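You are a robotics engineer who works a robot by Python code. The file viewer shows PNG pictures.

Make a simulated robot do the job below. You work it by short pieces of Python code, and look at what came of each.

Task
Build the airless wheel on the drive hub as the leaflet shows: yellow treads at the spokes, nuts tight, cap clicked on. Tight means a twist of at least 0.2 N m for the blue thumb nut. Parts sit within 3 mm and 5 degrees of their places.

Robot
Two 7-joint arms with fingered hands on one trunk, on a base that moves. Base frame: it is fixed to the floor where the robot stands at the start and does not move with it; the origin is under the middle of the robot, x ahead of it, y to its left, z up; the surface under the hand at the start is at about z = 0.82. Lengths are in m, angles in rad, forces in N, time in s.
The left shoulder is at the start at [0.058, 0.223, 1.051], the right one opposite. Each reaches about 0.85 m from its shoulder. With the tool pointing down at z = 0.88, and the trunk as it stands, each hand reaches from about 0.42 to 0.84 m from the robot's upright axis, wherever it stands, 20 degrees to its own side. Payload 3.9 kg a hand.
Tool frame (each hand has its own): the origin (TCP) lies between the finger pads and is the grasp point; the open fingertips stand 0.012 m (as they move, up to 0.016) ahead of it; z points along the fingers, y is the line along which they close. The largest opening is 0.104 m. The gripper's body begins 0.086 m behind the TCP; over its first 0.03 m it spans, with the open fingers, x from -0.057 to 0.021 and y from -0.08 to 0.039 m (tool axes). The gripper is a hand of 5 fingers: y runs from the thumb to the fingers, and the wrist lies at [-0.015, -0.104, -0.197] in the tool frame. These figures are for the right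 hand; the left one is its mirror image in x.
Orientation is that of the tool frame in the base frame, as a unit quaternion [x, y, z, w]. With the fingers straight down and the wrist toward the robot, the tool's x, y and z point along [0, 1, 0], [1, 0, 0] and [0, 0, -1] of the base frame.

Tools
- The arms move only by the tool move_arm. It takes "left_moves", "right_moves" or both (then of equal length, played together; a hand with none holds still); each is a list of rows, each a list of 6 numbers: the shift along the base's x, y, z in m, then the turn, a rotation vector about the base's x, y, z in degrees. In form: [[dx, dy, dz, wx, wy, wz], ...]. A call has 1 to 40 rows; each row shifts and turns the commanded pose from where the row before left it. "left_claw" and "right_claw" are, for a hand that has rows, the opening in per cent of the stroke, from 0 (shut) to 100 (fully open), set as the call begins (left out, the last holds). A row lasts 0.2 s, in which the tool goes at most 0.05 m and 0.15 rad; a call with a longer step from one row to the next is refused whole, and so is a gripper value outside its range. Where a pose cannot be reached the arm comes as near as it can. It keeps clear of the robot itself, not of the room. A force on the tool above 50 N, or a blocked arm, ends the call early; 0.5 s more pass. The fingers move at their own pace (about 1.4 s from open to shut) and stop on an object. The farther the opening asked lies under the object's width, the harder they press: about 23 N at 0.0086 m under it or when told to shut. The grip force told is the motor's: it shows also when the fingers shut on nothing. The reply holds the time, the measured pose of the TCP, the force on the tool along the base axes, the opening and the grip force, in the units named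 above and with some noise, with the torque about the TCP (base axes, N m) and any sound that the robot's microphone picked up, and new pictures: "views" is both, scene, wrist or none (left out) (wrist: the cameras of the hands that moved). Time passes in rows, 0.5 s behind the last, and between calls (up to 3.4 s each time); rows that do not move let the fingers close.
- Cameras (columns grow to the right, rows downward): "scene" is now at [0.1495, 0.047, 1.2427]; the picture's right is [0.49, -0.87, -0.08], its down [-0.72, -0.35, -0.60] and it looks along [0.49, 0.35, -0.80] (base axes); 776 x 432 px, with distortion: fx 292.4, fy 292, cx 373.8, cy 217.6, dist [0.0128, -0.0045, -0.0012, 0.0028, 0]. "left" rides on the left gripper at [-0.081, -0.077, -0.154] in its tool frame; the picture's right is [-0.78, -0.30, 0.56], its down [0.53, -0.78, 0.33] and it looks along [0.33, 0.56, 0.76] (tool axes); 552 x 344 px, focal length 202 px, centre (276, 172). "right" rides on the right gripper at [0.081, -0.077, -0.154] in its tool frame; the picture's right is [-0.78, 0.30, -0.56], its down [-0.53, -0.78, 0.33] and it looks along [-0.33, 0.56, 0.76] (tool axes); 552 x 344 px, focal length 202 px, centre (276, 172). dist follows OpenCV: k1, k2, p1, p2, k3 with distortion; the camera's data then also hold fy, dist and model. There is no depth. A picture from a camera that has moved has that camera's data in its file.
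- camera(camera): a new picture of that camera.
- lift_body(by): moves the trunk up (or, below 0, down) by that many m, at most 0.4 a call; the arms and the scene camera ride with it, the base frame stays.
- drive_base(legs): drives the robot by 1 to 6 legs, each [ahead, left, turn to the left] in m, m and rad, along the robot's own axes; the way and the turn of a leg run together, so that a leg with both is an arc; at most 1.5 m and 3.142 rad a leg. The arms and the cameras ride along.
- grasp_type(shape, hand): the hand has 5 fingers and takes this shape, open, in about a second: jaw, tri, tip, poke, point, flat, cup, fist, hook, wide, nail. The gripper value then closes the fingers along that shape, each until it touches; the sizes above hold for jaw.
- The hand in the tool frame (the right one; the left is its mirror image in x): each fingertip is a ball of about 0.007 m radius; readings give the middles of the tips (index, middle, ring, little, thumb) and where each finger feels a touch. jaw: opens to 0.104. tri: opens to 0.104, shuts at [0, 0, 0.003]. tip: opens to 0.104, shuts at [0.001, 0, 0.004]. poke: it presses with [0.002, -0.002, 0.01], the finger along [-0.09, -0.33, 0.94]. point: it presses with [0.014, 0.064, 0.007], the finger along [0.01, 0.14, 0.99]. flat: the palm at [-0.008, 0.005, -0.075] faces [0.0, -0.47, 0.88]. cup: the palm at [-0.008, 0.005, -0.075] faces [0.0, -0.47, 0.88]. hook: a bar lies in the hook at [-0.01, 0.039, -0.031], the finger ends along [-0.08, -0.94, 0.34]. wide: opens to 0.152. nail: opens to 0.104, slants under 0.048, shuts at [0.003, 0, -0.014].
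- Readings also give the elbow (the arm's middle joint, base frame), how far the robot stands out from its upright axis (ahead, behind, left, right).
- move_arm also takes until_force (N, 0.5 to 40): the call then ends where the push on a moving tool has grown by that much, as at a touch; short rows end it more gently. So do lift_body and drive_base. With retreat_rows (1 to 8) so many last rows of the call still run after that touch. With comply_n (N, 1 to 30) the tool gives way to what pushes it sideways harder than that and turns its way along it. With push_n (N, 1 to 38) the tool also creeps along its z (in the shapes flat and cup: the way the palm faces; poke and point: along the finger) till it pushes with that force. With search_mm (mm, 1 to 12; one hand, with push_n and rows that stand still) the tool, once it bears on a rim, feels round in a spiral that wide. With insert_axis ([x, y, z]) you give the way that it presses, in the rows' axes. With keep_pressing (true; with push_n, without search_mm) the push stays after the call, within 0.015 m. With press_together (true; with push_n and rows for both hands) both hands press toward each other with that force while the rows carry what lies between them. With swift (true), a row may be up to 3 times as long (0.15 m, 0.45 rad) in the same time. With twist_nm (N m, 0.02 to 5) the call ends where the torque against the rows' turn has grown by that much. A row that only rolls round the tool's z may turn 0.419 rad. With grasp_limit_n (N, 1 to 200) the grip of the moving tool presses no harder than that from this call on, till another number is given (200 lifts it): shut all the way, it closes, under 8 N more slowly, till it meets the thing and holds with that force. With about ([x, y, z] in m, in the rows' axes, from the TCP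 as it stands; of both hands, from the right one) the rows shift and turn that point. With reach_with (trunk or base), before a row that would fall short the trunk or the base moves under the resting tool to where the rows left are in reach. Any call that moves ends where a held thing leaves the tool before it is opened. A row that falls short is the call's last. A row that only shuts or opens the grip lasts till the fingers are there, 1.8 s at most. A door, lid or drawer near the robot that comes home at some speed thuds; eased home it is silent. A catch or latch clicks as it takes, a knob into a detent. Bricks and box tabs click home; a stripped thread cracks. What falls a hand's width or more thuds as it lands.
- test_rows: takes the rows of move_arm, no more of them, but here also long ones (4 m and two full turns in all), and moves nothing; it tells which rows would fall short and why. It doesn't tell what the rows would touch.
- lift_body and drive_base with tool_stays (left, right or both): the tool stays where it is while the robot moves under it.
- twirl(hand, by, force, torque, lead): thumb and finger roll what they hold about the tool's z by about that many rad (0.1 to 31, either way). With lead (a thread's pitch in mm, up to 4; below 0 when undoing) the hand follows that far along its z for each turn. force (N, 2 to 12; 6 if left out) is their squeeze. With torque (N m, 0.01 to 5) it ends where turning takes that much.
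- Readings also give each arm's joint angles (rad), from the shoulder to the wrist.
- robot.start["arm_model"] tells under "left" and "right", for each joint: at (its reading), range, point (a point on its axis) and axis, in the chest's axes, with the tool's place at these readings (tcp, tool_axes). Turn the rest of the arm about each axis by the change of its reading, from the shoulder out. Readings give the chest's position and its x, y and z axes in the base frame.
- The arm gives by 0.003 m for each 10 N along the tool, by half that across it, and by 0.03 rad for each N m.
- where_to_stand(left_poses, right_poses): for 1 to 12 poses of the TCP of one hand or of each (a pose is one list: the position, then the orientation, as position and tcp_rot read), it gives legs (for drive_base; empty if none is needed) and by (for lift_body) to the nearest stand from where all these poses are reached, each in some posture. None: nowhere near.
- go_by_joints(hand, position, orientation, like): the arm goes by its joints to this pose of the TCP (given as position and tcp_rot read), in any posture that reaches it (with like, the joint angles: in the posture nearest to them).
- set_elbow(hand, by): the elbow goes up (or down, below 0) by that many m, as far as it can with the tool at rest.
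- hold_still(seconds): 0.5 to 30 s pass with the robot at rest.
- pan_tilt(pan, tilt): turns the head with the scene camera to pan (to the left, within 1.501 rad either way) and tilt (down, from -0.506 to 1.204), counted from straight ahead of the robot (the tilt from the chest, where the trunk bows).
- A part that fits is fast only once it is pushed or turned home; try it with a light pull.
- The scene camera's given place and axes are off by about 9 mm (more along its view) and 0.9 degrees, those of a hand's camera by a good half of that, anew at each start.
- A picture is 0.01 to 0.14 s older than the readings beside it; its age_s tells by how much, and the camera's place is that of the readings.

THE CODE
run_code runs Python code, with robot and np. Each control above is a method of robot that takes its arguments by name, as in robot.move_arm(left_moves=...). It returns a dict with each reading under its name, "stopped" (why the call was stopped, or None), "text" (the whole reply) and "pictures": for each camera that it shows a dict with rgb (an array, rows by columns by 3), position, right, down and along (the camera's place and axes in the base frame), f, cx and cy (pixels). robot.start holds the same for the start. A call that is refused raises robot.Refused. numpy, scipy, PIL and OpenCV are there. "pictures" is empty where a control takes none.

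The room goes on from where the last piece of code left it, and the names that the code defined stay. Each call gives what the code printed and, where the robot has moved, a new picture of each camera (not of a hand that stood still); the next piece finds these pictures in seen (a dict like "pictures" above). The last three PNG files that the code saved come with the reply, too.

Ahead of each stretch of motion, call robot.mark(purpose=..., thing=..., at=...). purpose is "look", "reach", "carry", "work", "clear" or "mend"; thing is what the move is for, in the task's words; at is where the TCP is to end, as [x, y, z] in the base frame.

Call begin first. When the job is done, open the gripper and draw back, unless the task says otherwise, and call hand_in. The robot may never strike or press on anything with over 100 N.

Request:
begin()

```text
The code runs in /workdir/runs/start0.
t: 0.0
left_position: [0.2878, 0.3272, 1.1875]
left_tcp_rot: [0.707, 0.708, -0.001, 0.001]
left_contact_force: [-0.1, 0.4, -0.5]
left_moment: [-0.01, -0.01, 0.03]
left_gripper_width: 0.1035
left_grip_force: 0.1
left_shape: jaw
left_fingertips: [[-0.006, 0.058, 0.0034], [0.011, 0.0586, 0.0045], [0.0285, 0.0597, 0.0002], [0.0436, 0.0577, -0.0192], [-0.0001, -0.0584, 0.0023]]
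left_joint angles: [0.66, 2.115, 0.48, 1.991, 2.178, -1.595, 0.604]
left_elbow: [-0.0127, 0.4986, 1.2144]
right_position: [0.2962, 0.0584, 1.2092]
right_tcp_rot: [0.707, 0.708, -0.001, 0.001]
right_contact_force: [-0.3, 0.1, 0.7]
right_moment: [-0.03, 0.01, -0.01]
right_gripper_width: 0.1039
right_grip_force: 0.0
right_shape: jaw
right_fingertips: [[0.0058, 0.0581, 0.0033], [-0.0109, 0.0596, 0.0041], [-0.028, 0.0589, 0.001], [-0.043, 0.0577, -0.0189], [-0.0001, -0.0589, 0.002]]
right_joint angles: [2.716, 0.136, -1.295, 1.623, -1.21, 1.855, -1.555]
right_elbow: [0.2358, -0.2507, 1.3269]
trunk travel left (down, up): [-0.175, 0.216]
robot x, y, heading: [-0.001, -0.0018, 0.003]
stands out: [0.372, 0.425, 0.581, 0.308]
chest position: [0.018, 0.001, 1.0565]
chest axes: [[0.9861, -0.0003, -0.1663], [0.0, 1.0, -0.0018], [0.1663, 0.0018, 0.9861]]
head pan, tilt: [0.517, 0.782]
at 0 s; pictures: scene, right, left
```

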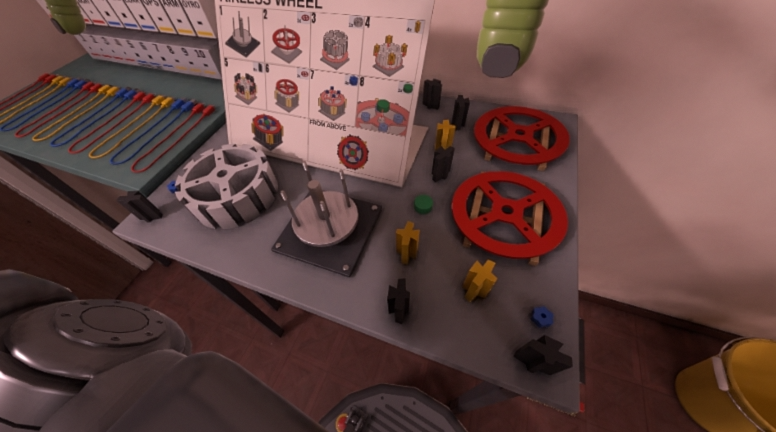

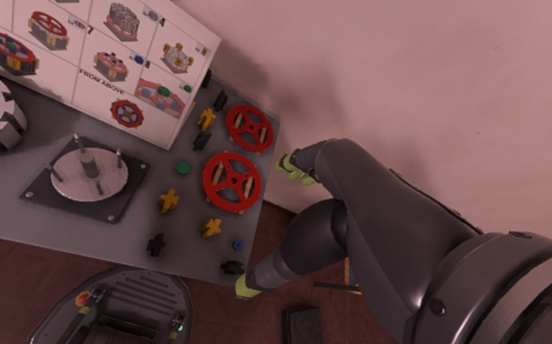

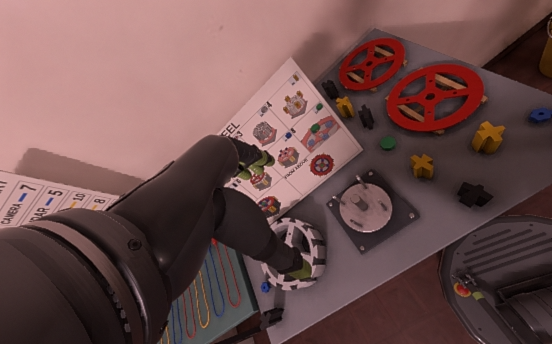

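```python
from PIL import Image
import cv2, json
print(robot.start.keys())
P=robot.start['pictures']
for k,v in P.items():
    print(k,{a:(b if a!='rgb' else b.shape) for a,b in v.items()})
print(robot.start['arm_model'])
def crop(rgb,box,s,name):
    im=Image.fromarray(rgb).crop(box); im=im.resize((im.width*s,im.height*s),Image.LANCZOS); im.save(name)
crop(P['scene']['rgb'],(210,0,450,190),6,'a.png')
crop(P['scene']['rgb'],(380,60,610,400),4,'b.png')
crop(P['scene']['rgb'],(100,130,400,300),5,'c.png')
```

```text
dict_keys(['stopped', 'text', 't', 'left_position', 'left_tcp_rot', 'left_contact_force', 'left_moment', 'left_gripper_width', 'left_grip_force', 'left_shape', 'left_fingertips', 'left_joint angles', 'left_elbow', 'right_position', 'right_tcp_rot', 'right_contact_force', 'right_moment', 'right_gripper_width', 'right_grip_force', 'right_shape', 'right_fingertips', 'right_joint angles', 'right_elbow', 'trunk travel left (down, up)', 'robot x, y, heading', 'stands out', 'chest position', 'chest axes', 'head pan, tilt', 'pictures', 'arm_model'])
scene {'position': array([0.1495, 0.047 , 1.2427]), 'right': array([ 0.4873, -0.8695, -0.0806]), 'down': array([-0.7224, -0.3495, -0.5967]), 'along': array([ 0.4906,  0.349 , -0.7984]), 'f': 292.4, 'cx': 373.8, 'cy': 217.6, 'fy': 292.0, 'dist': array([ 0.0128, -0.0045, -0.0012,  0.0028,  0.    ]), 'model': 'radial', 'age_s': 0.086, 'rgb': (432, 776, 3)}
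right {'position': array([0.2195, 0.1388, 1.3638]), 'right': array([ 0.2959, -0.7753,  0.558 ]), 'down': array([-0.7765, -0.5355, -0.3323]), 'along': array([ 0.5564, -0.3349, -0.7604]), 'f': 202.0, 'cx': 276.0, 'cy': 172.0, 'age_s': 0.1, 'rgb': (344, 552, 3)}
left {'position': array([0.2115, 0.2455, 1.3424]), 'right': array([-0.296 , -0.7771, -0.5554]), 'down': array([-0.7768,  0.5342, -0.3334]), 'along': array([ 0.5558,  0.3328, -0.7618]), 'f': 202.0, 'cx': 276.0, 'cy': 172.0, 'age_s': 0.083, 'rgb': (344, 552, 3)}
{'left': {'at': [0.65991, 2.11499, 0.48084, 1.99107, 2.17904, -1.59575, 0.60353], 'range': [[-1.15192, 2.96706], [-0.40143, 2.56563], [-2.56563, 2.56563], [0.03491, 2.51327], [-2.86234, 2.86234], [-2.00713, 2.00713], [-3.00197, 3.00197]], 'point': [[0.0401, 0.1516, 0.0009], [0.0401, 0.2211, 0.001], [0.0088, 0.3051, 0.0414], [-0.0548, 0.4963, 0.1527], [-0.0038, 0.4549, 0.2265], [0.1088, 0.338, 0.3527], [0.1488, 0.3381, 0.3149]], 'axis': [[0.0003, -1.0, -0.0018], [0.7902, -0.0009, 0.6128], [0.3175, -0.8547, -0.4106], [0.8302, 0.4598, -0.3152], [-0.5479, 0.5687, -0.6135], [-0.3899, -0.8225, -0.4141], [-0.7262, -0.0019, 0.6875]], 'slides': [False, False, False, False, False, False, False], 'tcp': [0.2446, 0.3235, 0.1755], 'tool_axes': [[-0.0003, 1.0, 0.0023], [0.9861, -0.0001, 0.1663], [0.1663, 0.0024, -0.9861]]}, 'right': {'at': [2.7166, 0.13614, -1.29573, 1.62351, -1.20986, 1.85581, -1.55509], 'range': [[-1.15192, 2.96706], [-0.40143, 2.56563], [-2.56563, 2.56563], [0.03491, 2.51327], [-2.86234, 2.86234], [-2.00713, 2.00713], [-3.00197, 3.00197]], 'point': [[0.0402, -0.1555, 0.0003], [0.0402, -0.225, 0.0002], [0.0804, -0.2384, 0.0889], [0.1702, -0.2508, 0.3005], [0.1574, -0.1598, 0.3366], [0.1132, 0.0374, 0.3746], [0.1531, 0.0375, 0.3368]], 'axis': [[0.0003, -1.0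, -0.0018], [0.9109, 0.001, -0.4126], [0.4088, -0.1371, 0.9023], [-0.8918, -0.27, 0.363], [-0.215, 0.959, 0.1848], [-0.6874, -0.0142, -0.7262], [0.7262, 0.0021, -0.6875]], 'slides': [False, False, False, False, False, False, False], 'tcp': [0.2489, 0.053, 0.1975], 'tool_axes': [[-0.0005, 1.0, 0.0026], [0.9861, 0.0001, 0.1663], [0.1663, 0.0026, -0.9861]]}}
at 0 s; pictures: a.png, b.png, c.png
```

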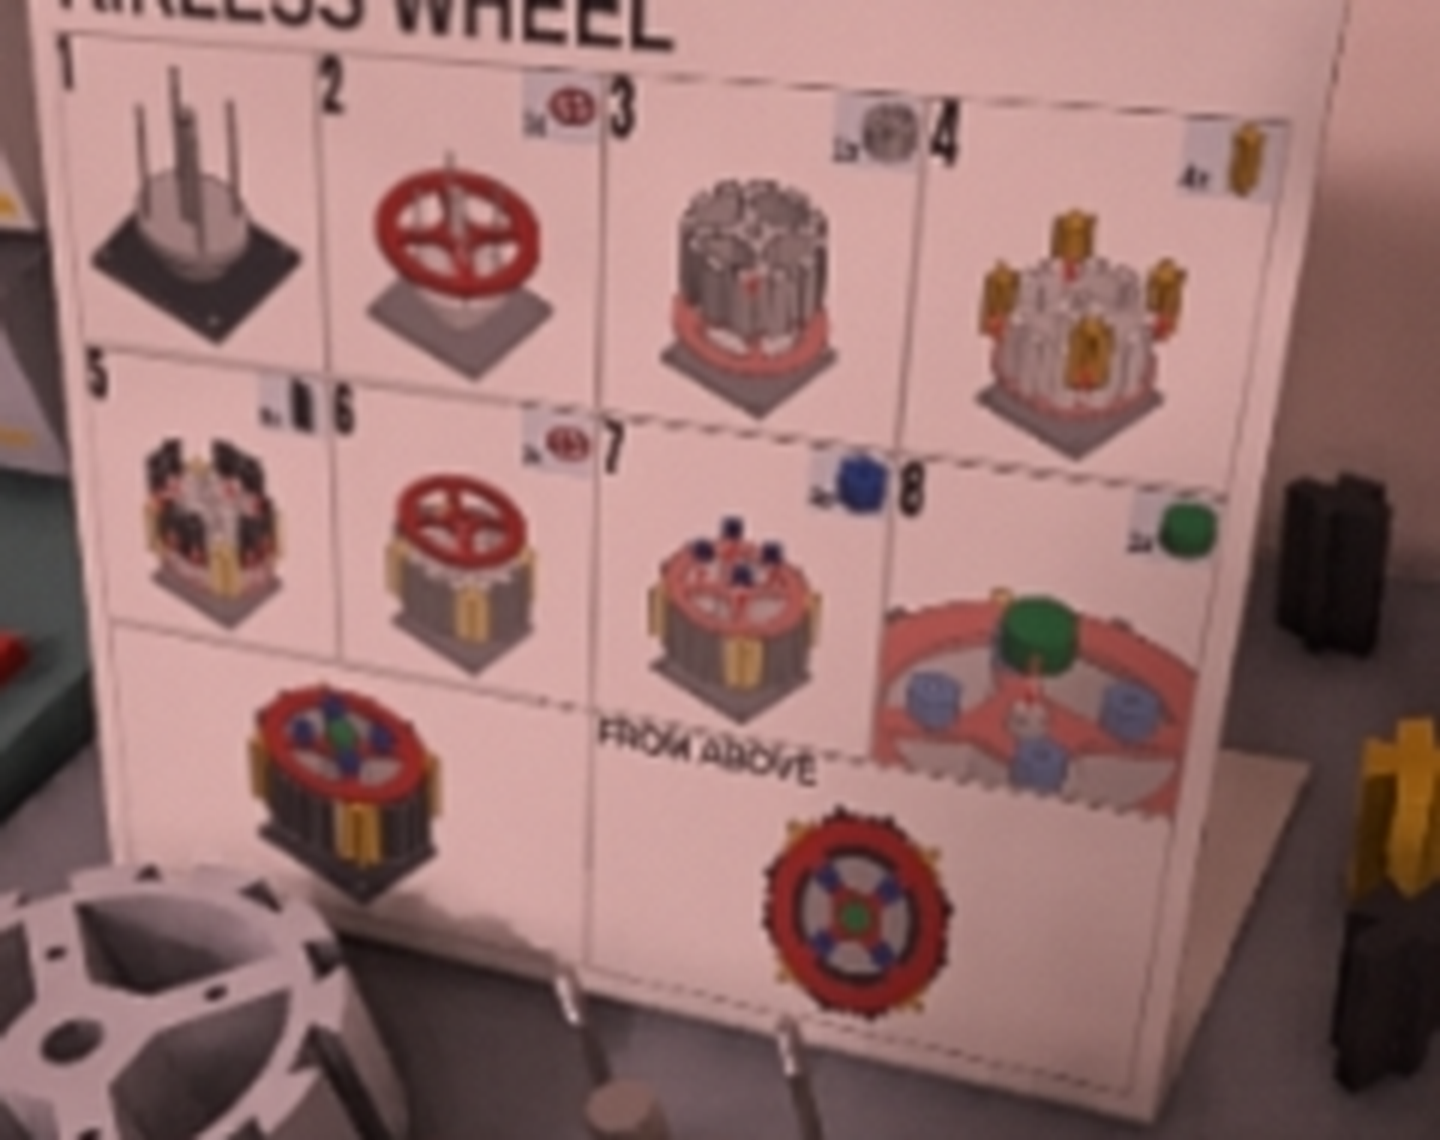

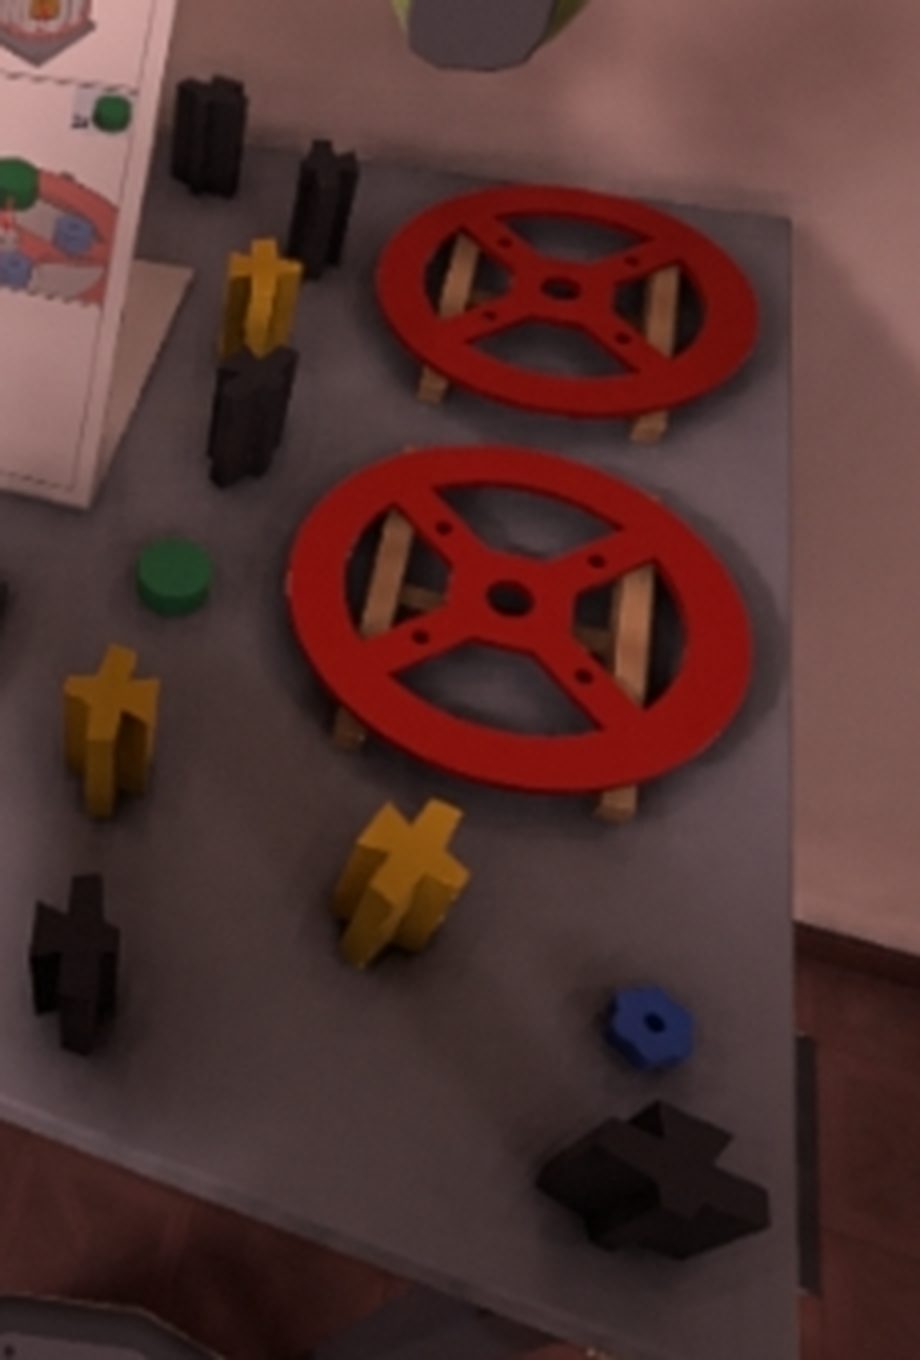

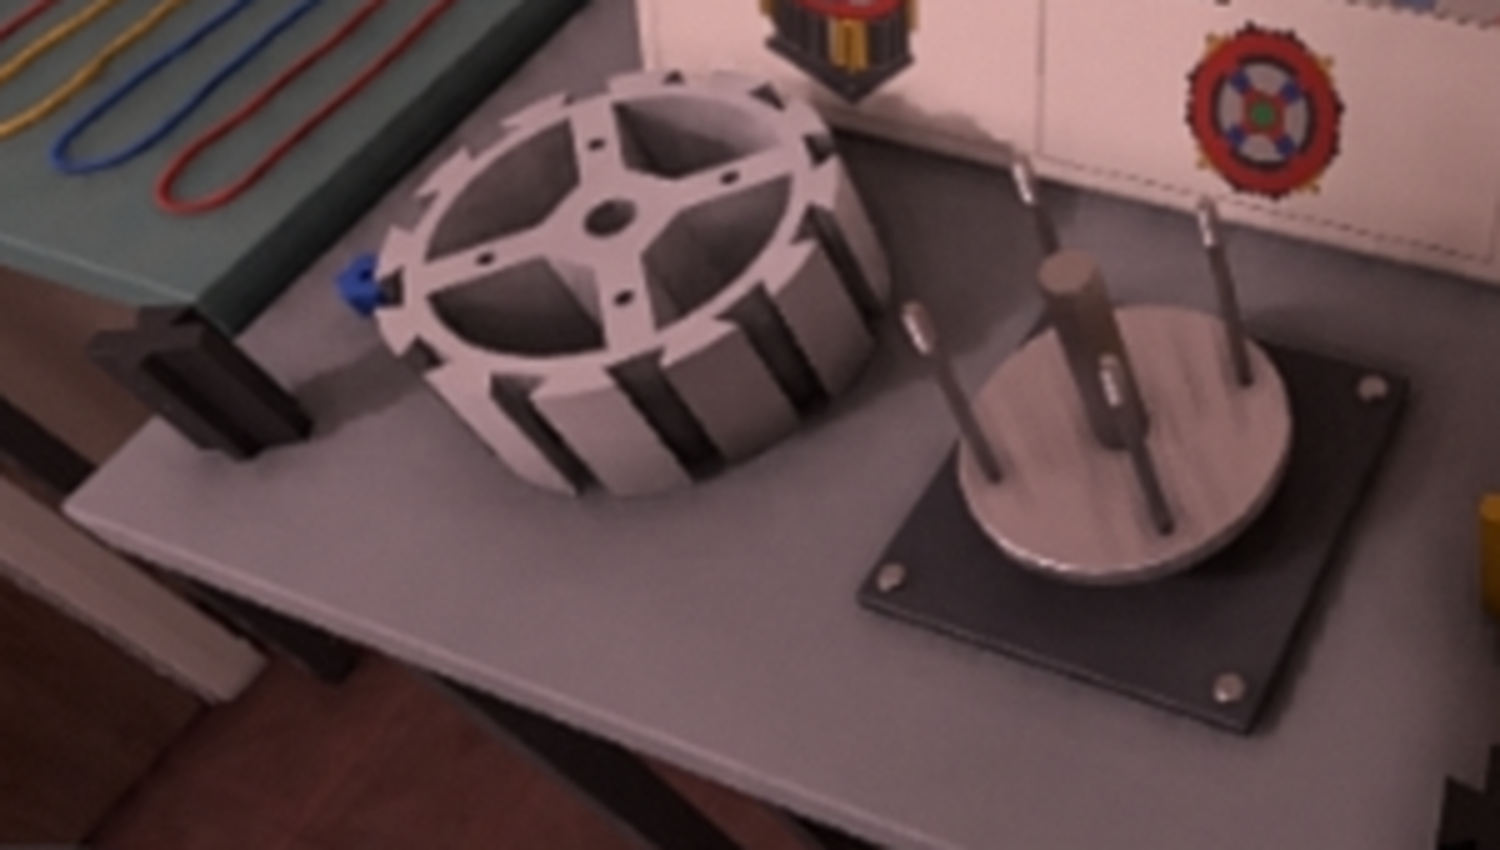

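```python
crop(P['right']['rgb'],(0,0,290,300),5,'a.png')
crop(P['left']['rgb'],(220,10,552,230),5,'b.png')
crop(P['left']['rgb'],(170,150,440,344),5,'c.png')
```

```text
at 0 s; pictures: a.png, b.png, c.png
```

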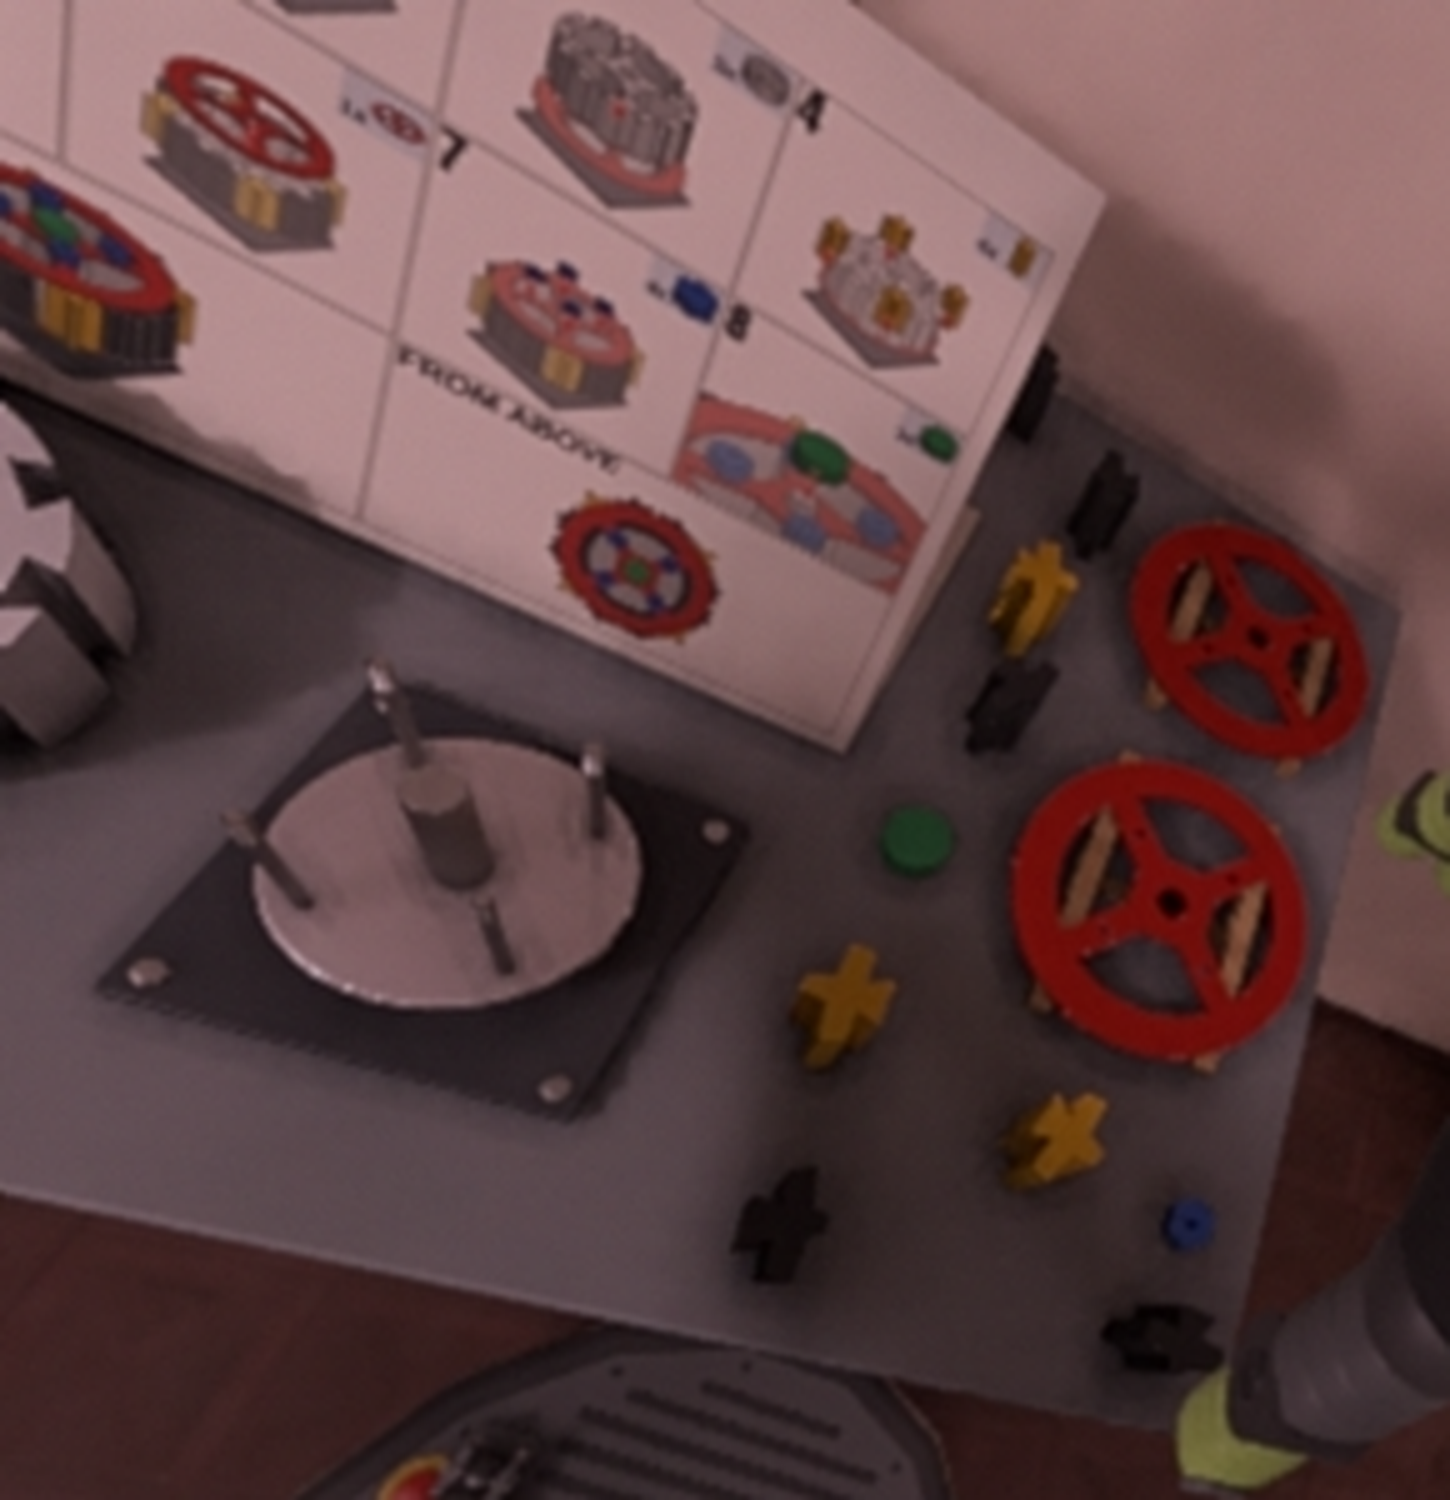

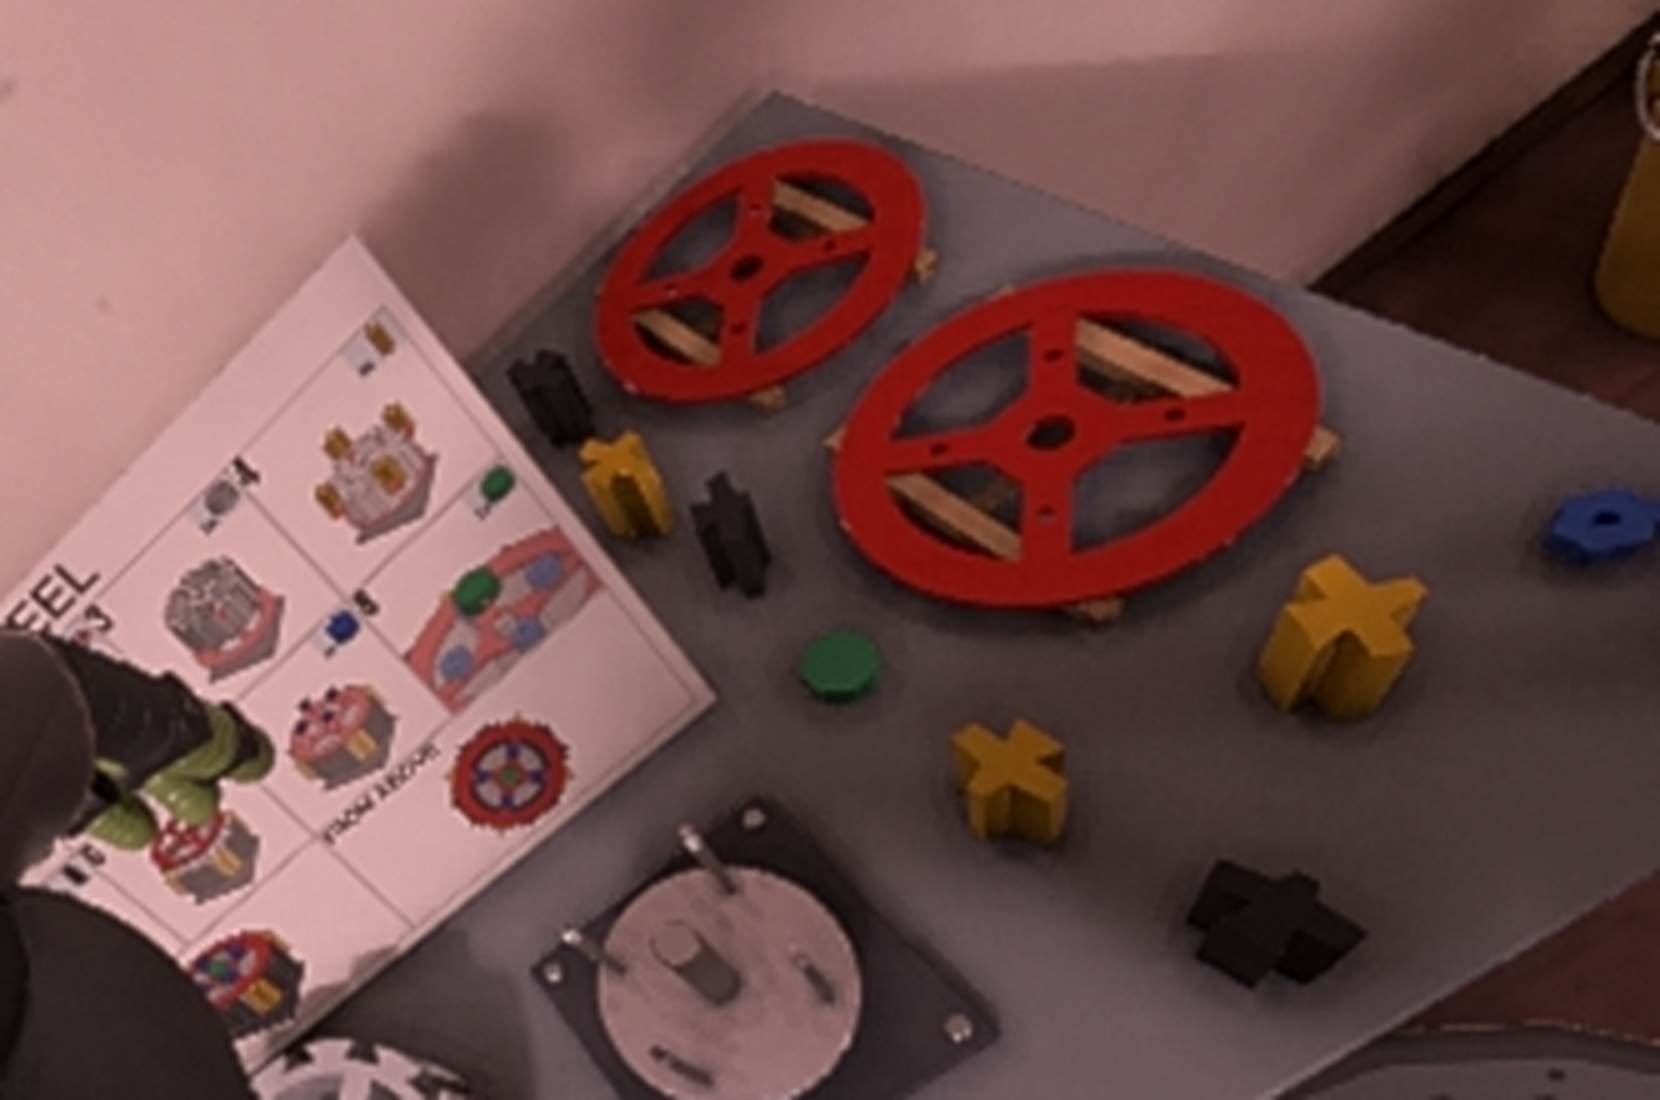

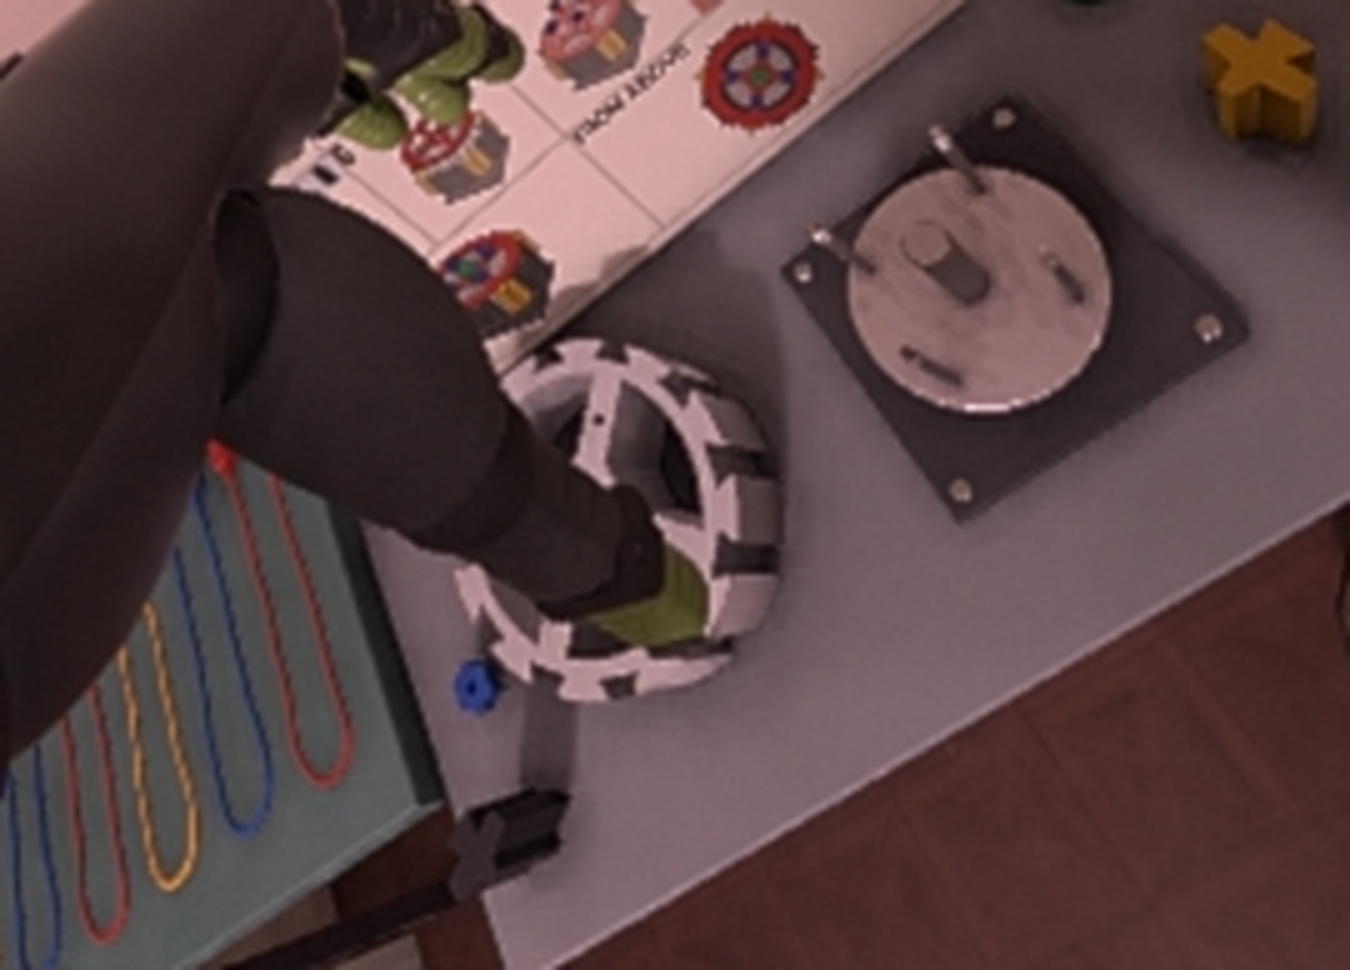

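```python
from scipy.spatial.transform import Rotation as Rot
from PIL import ImageDraw
np.set_printoptions(precision=4,suppress=True,linewidth=160)
def camR(c): 
    R=np.array([c['right'],c['down'],c['along']],float)
    u,s,vt=np.linalg.svd(R); return u@vt
def camK(c): return np.array([[c['f'],0,c['cx']],[0,c.get('fy',c['f']),c['cy']],[0,0,1.]])
def proj(c,X):
    X=np.asarray(X,float); sh=X.shape[:-1]
    Y=(X.reshape(-1,3)-c['position'])@camR(c).T
    z=np.maximum(Y[:,2],1e-4)
    x=Y[:,0]/z;y=Y[:,1]/z
    if 'dist' in c:
        k1,k2,p1,p2,k3=c['dist']; r2=np.minimum(x*x+y*y,4); f=1+k1*r2+k2*r2*r2+k3*r2**3
        x,y=x*f+2*p1*x*y+p2*(r2+2*x*x), y*f+p1*(r2+2*y*y)+2*p2*x*y
    return np.stack([c['f']*x+c['cx'],c.get('fy',c['f'])*y+c['cy']],-1).reshape(sh+(2,))
def ray(c,uv):
    uv=np.asarray(uv,float).reshape(-1,1,2)
    n=cv2.undistortPoints(uv,camK(c),np.array(c.get('dist',np.zeros(5)),float)).reshape(-1,2)
    d=np.c_[n,np.ones(len(n))]@camR(c)
    return d/np.linalg.norm(d,axis=1,keepdims=True)
def back(c,uv,z):
    d=ray(c,uv); t=(z-c['position'][2])/d[:,2]
    o=c['position']+d*t[:,None]
    return o[0] if np.ndim(uv)==1 else o
def tri(obs):
    A=np.zeros((3,3));b=np.zeros(3)
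    for c,uv in obs:
        d=ray(c,uv)[0];M=np.eye(3)-np.outer(d,d);A+=M;b+=M@c['position']
    X=np.linalg.solve(A,b)
    return X,[np.round(proj(c,X)-uv,1) for c,uv in obs]
def ortho(c,z,xr,yr,res=0.0005,grid=0.05,name=None,gain=1.0,gamma=1.0):
    # up = +x, left = +y
    xs=np.arange(xr[1],xr[0],-res);ys=np.arange(yr[1],yr[0],-res)
    X,Y=np.meshgrid(xs,ys,indexing='ij')
    uv=proj(c,np.stack([X,Y,np.full_like(X,z)],-1)).astype(np.float32)
    im=cv2.remap(c['rgb'],uv[...,0],uv[...,1],cv2.INTER_CUBIC)
    im=(np.clip((im/255.*gain),0,1)**gamma*255).astype(np.uint8)
    I=Image.fromarray(im);d=ImageDraw.Draw(I,'RGBA')
    if grid:
        for x in np.arange(np.ceil(xr[0]/grid)*grid,xr[1],grid):
            r=(xr[1]-x)/res;d.line([0,r,I.width,r],fill=(0,255,255,70));d.text((2,r),'%.3f'%x,fill=(0,255,255,255))
        for y in np.arange(np.ceil(yr[0]/grid)*grid,yr[1],grid):
            r=(yr[1]-y)/res;d.line([r,0,r,I.height],fill=(0,255,255,70));d.text((r+2,2),'%.3f'%y,fill=(0,255,255,255))
    if name:I.save(name)
    return I
S0=P['scene'];R0=P['right'];L0=P['left']
ortho(S0,0.82,(0.0,0.9),(-0.3,0.8),0.0008,0.1,'a.png',1.3,0.8)
ortho(R0,0.82,(0.0,0.9),(-0.3,0.8),0.0008,0.1,'b.png',1.3,0.8)
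ortho(L0,0.82,(0.0,0.9),(-0.3,0.8),0.0008,0.1,'c.png',1.3,0.8)
print('cap',tri([(S0,(423.3,202.5)),(R0,(183.3,167.5)),(L0,(388,142.5))]))
print('disc1',tri([(S0,(507.6,209.5)),(R0,(234.4,180.6)),(L0,(430.2,96.4))]))
print('disc2',tri([(S0,(520.2,132.2)),(R0,(251.8,127.4)),(L0,(369.2,63.4))]))
print('shaft',tri([(S0,(314,184.6)),(R0,(86.8,157.5)),(L0,(355.2,198.5))]))
print('screw',tri([(S0,(345.6,267.6)),(R0,(111,217.4)),(L0,(411.6,215.4))]))
print('nut',tri([(S0,(543.4,315.5)),(R0,(238.2,244.8)),(L0,(541,113.6))]))
```

```text
cap (array([0.4485, 0.1576, 0.8544]), [array([-1.7,  1.5]), array([ 0.9, -2.9]), array([2.6, 0.4])])
disc1 (array([0.491 , 0.03  , 0.8564]), [array([-0.8,  1.6]), array([-0.1, -2.9]), array([ 3.7, -0.2])])
disc2 (array([0.6964, 0.0585, 0.8527]), [array([-0.9,  1.5]), array([-0.1, -2.1]), array([ 2.1, -0.5])])
shaft (array([0.3371, 0.2801, 0.9515]), [array([-3.4,  1.9]), array([ 3.5, -3.8]), array([2.3, 0.8])])
screw (array([0.2841, 0.2114, 0.8532]), [array([-2.7,  2.2]), array([ 2.3, -4.7]), array([3.5, 1.1])])
nut (array([ 0.3413, -0.0515,  0.8597]), [array([-0.1,  2.1]), array([-0.6, -4.2]), array([7.8, 0.1])])
at 0 s; pictures: a.png, b.png, c.png
```

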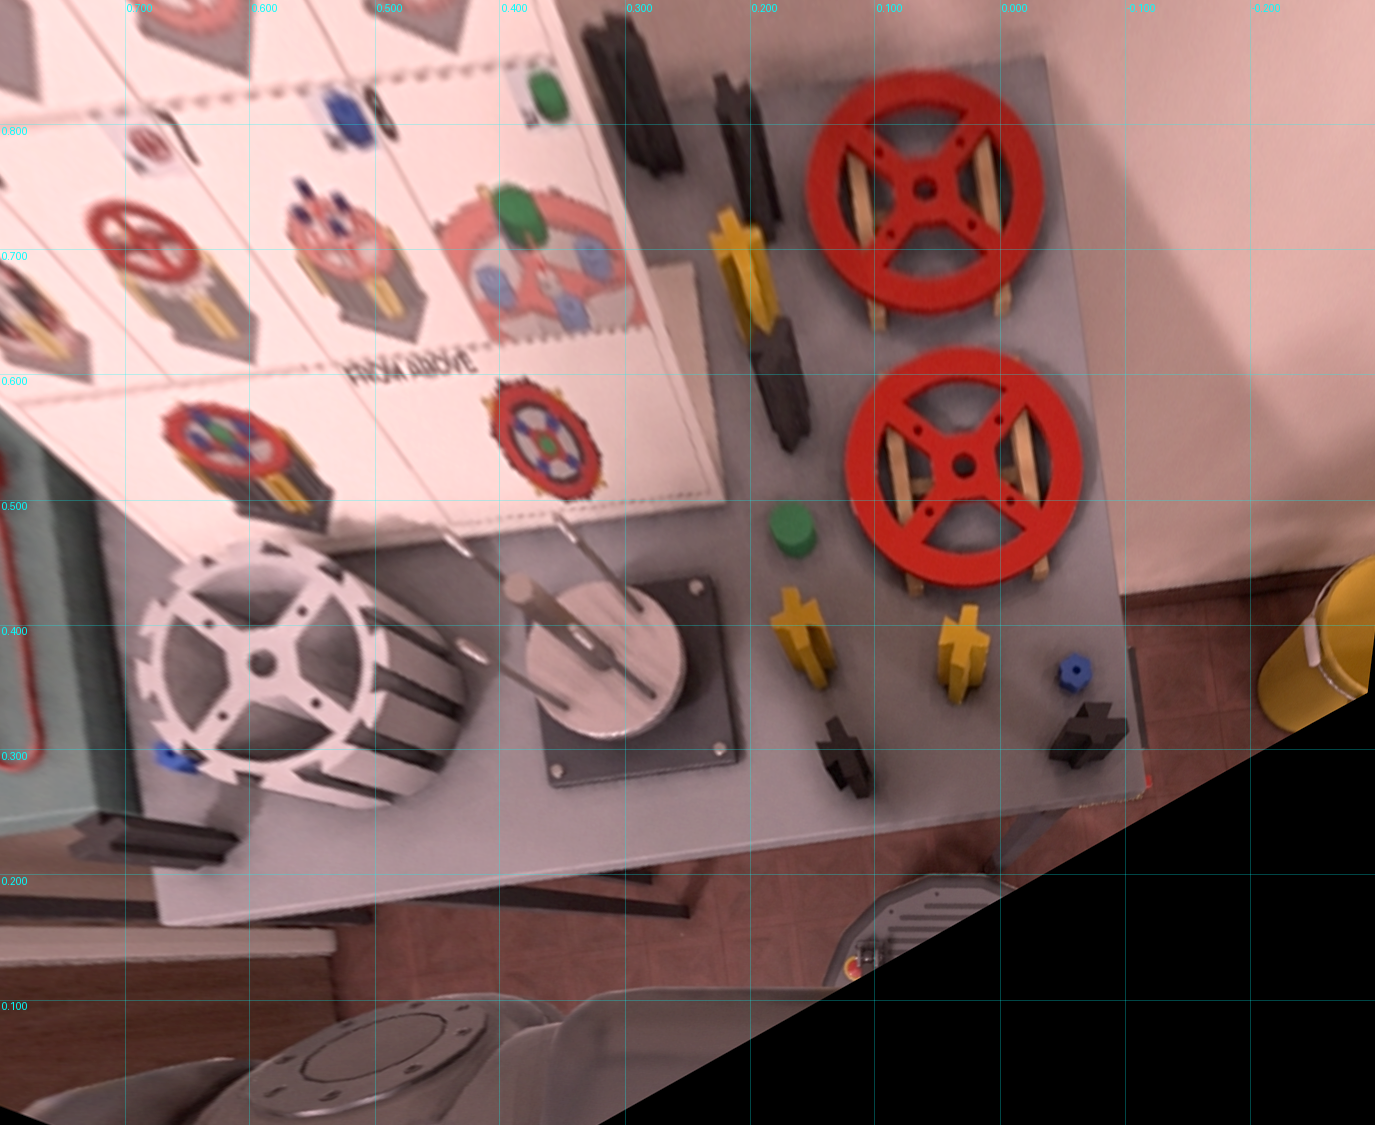

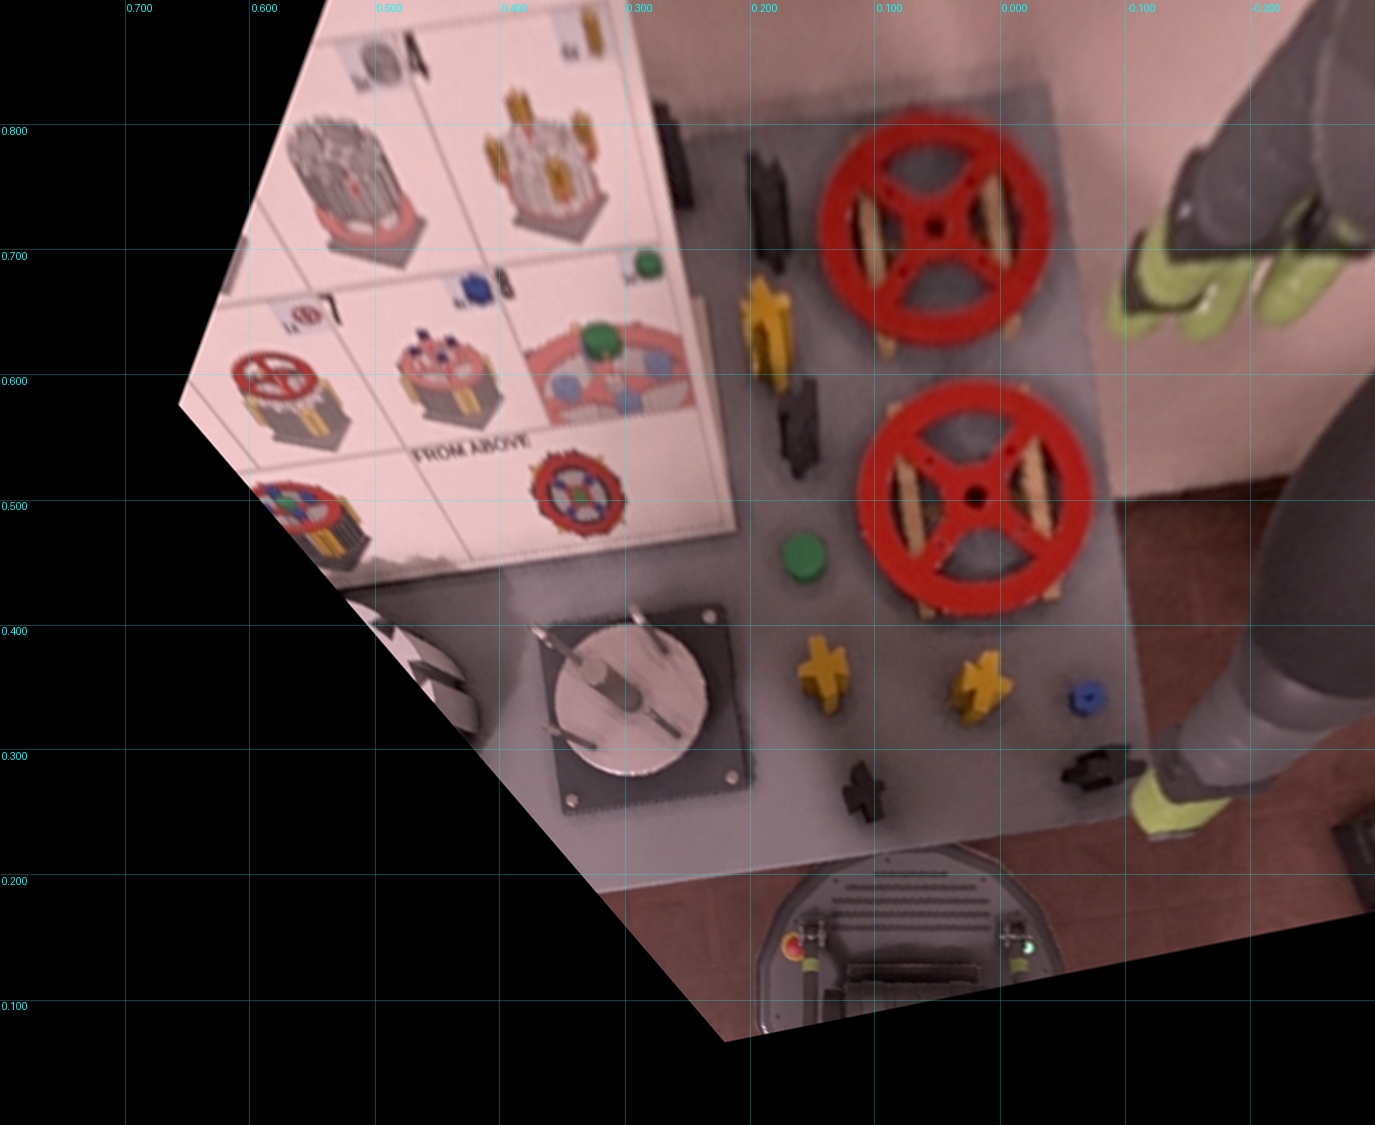

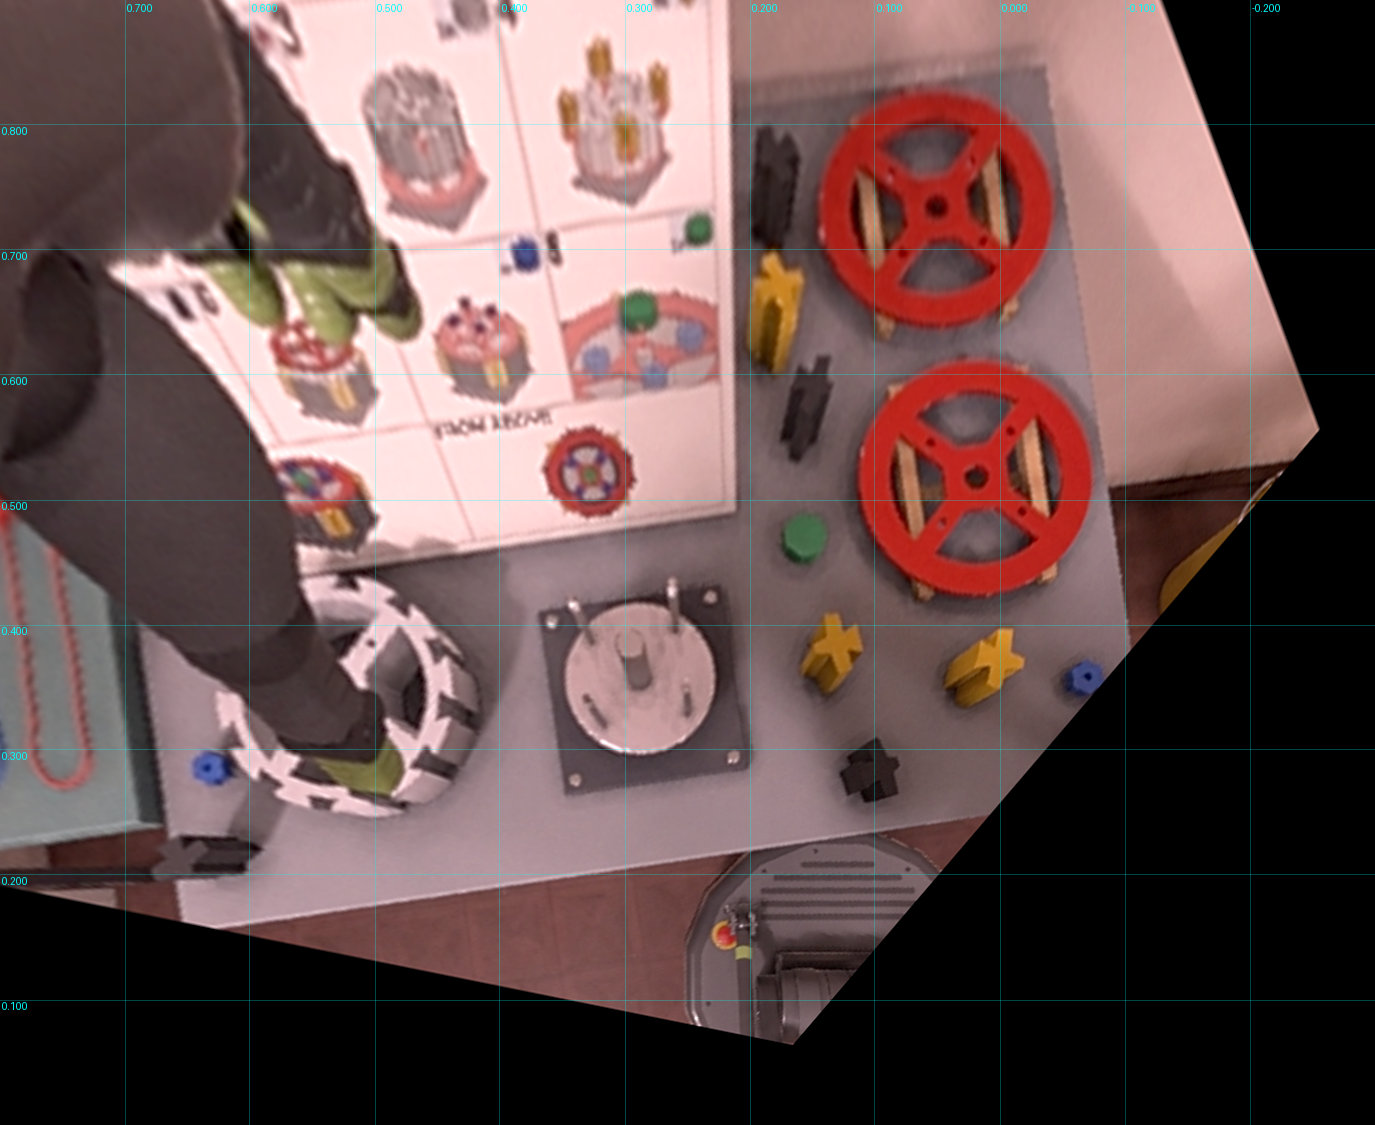

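```python
import time, pickle, os
print(os.cpu_count())
LOG=[]
def avgcam(name,n=6):
    cs=[robot.camera(camera=name) for i in range(n)]
    ps=[c['pictures'][name] for c in cs]
    c=dict(ps[-1]); c['rgb']=np.round(np.mean([p['rgb'].astype(float) for p in ps],0)).astype(np.uint8)
    c['rgbf']=np.mean([p['rgb'].astype(np.float32) for p in ps],0)
    for k in ['position','right','down','along']: c[k]=np.mean([p[k] for p in ps],0)
    c['name']=name; c['st']={k:v for k,v in cs[-1].items() if k!='pictures'}
    c['sts']=[{k:v for k,v in x.items() if k!='pictures'} for x in cs]
    c['spread']=np.std([p['position'] for p in ps],0)
    LOG.append(c); c['id']=len(LOG)-1
    return c
S0=avgcam('scene');R0=avgcam('right');L0=avgcam('left')
print(S0['st']['text']);print(S0['spread'],R0['spread'],S0['position'],R0['position'],L0['position'])
robot.mark(purpose='look',thing='the table and the room left of it',at=[0.2878,0.3272,1.1875])
r=robot.pan_tilt(pan=1.25,tilt=0.6)
print(r['text'])
S1=avgcam('scene')
crop(S1['rgb'],(0,0,776,432),2,'a.png')
crop(S0['rgb'],(210,0,450,190),6,'b.png')
```

```text
2
taken
[0. 0. 0.] [0. 0. 0.] [0.1495 0.047  1.2427] [0.2195 0.1388 1.3638] [0.2115 0.2455 1.3424]
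t: 1.5
left_position: [0.288, 0.3275, 1.1876]
left_tcp_rot: [0.707, 0.708, -0.001, 0.001]
left_contact_force: [0.5, 0.5, 0.5]
left_moment: [0.03, 0.01, 0.02]
left_gripper_width: 0.1035
left_grip_force: 0.1
left_shape: jaw
left_fingertips: [[-0.006, 0.058, 0.0034], [0.011, 0.0586, 0.0045], [0.0285, 0.0597, 0.0002], [0.0436, 0.0577, -0.0192], [-0.0001, -0.0584, 0.0023]]
left_joint angles: [0.66, 2.114, 0.48, 1.99, 2.178, -1.595, 0.602]
left_elbow: [-0.0129, 0.4987, 1.2147]
right_position: [0.296, 0.0586, 1.209]
right_tcp_rot: [0.707, 0.708, -0.001, 0.001]
right_contact_force: [0.7, -0.3, -0.4]
right_moment: [0.04, 0.01, 0.01]
right_gripper_width: 0.1039
right_grip_force: 0.1
right_shape: jaw
right_fingertips: [[0.0058, 0.0581, 0.0033], [-0.0109, 0.0596, 0.0041], [-0.028, 0.0589, 0.001], [-0.043, 0.0577, -0.0189], [-0.0001, -0.0589, 0.002]]
right_joint angles: [2.717, 0.134, -1.295, 1.623, -1.21, 1.857, -1.555]
right_elbow: [0.2358, -0.2507, 1.3269]
trunk travel left (down, up): [-0.175, 0.216]
robot x, y, heading: [-0.001, -0.0018, 0.003]
stands out: [0.372, 0.425, 0.581, 0.307]
chest position: [0.0179, 0.0011, 1.0565]
chest axes: [[0.9861, -0.0003, -0.1663], [0.0, 1.0, -0.0018], [0.1663, 0.0018, 0.9861]]
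head pan, tilt: [1.25, 0.6]
at 1 s; pictures: scene, a.png, b.png
```

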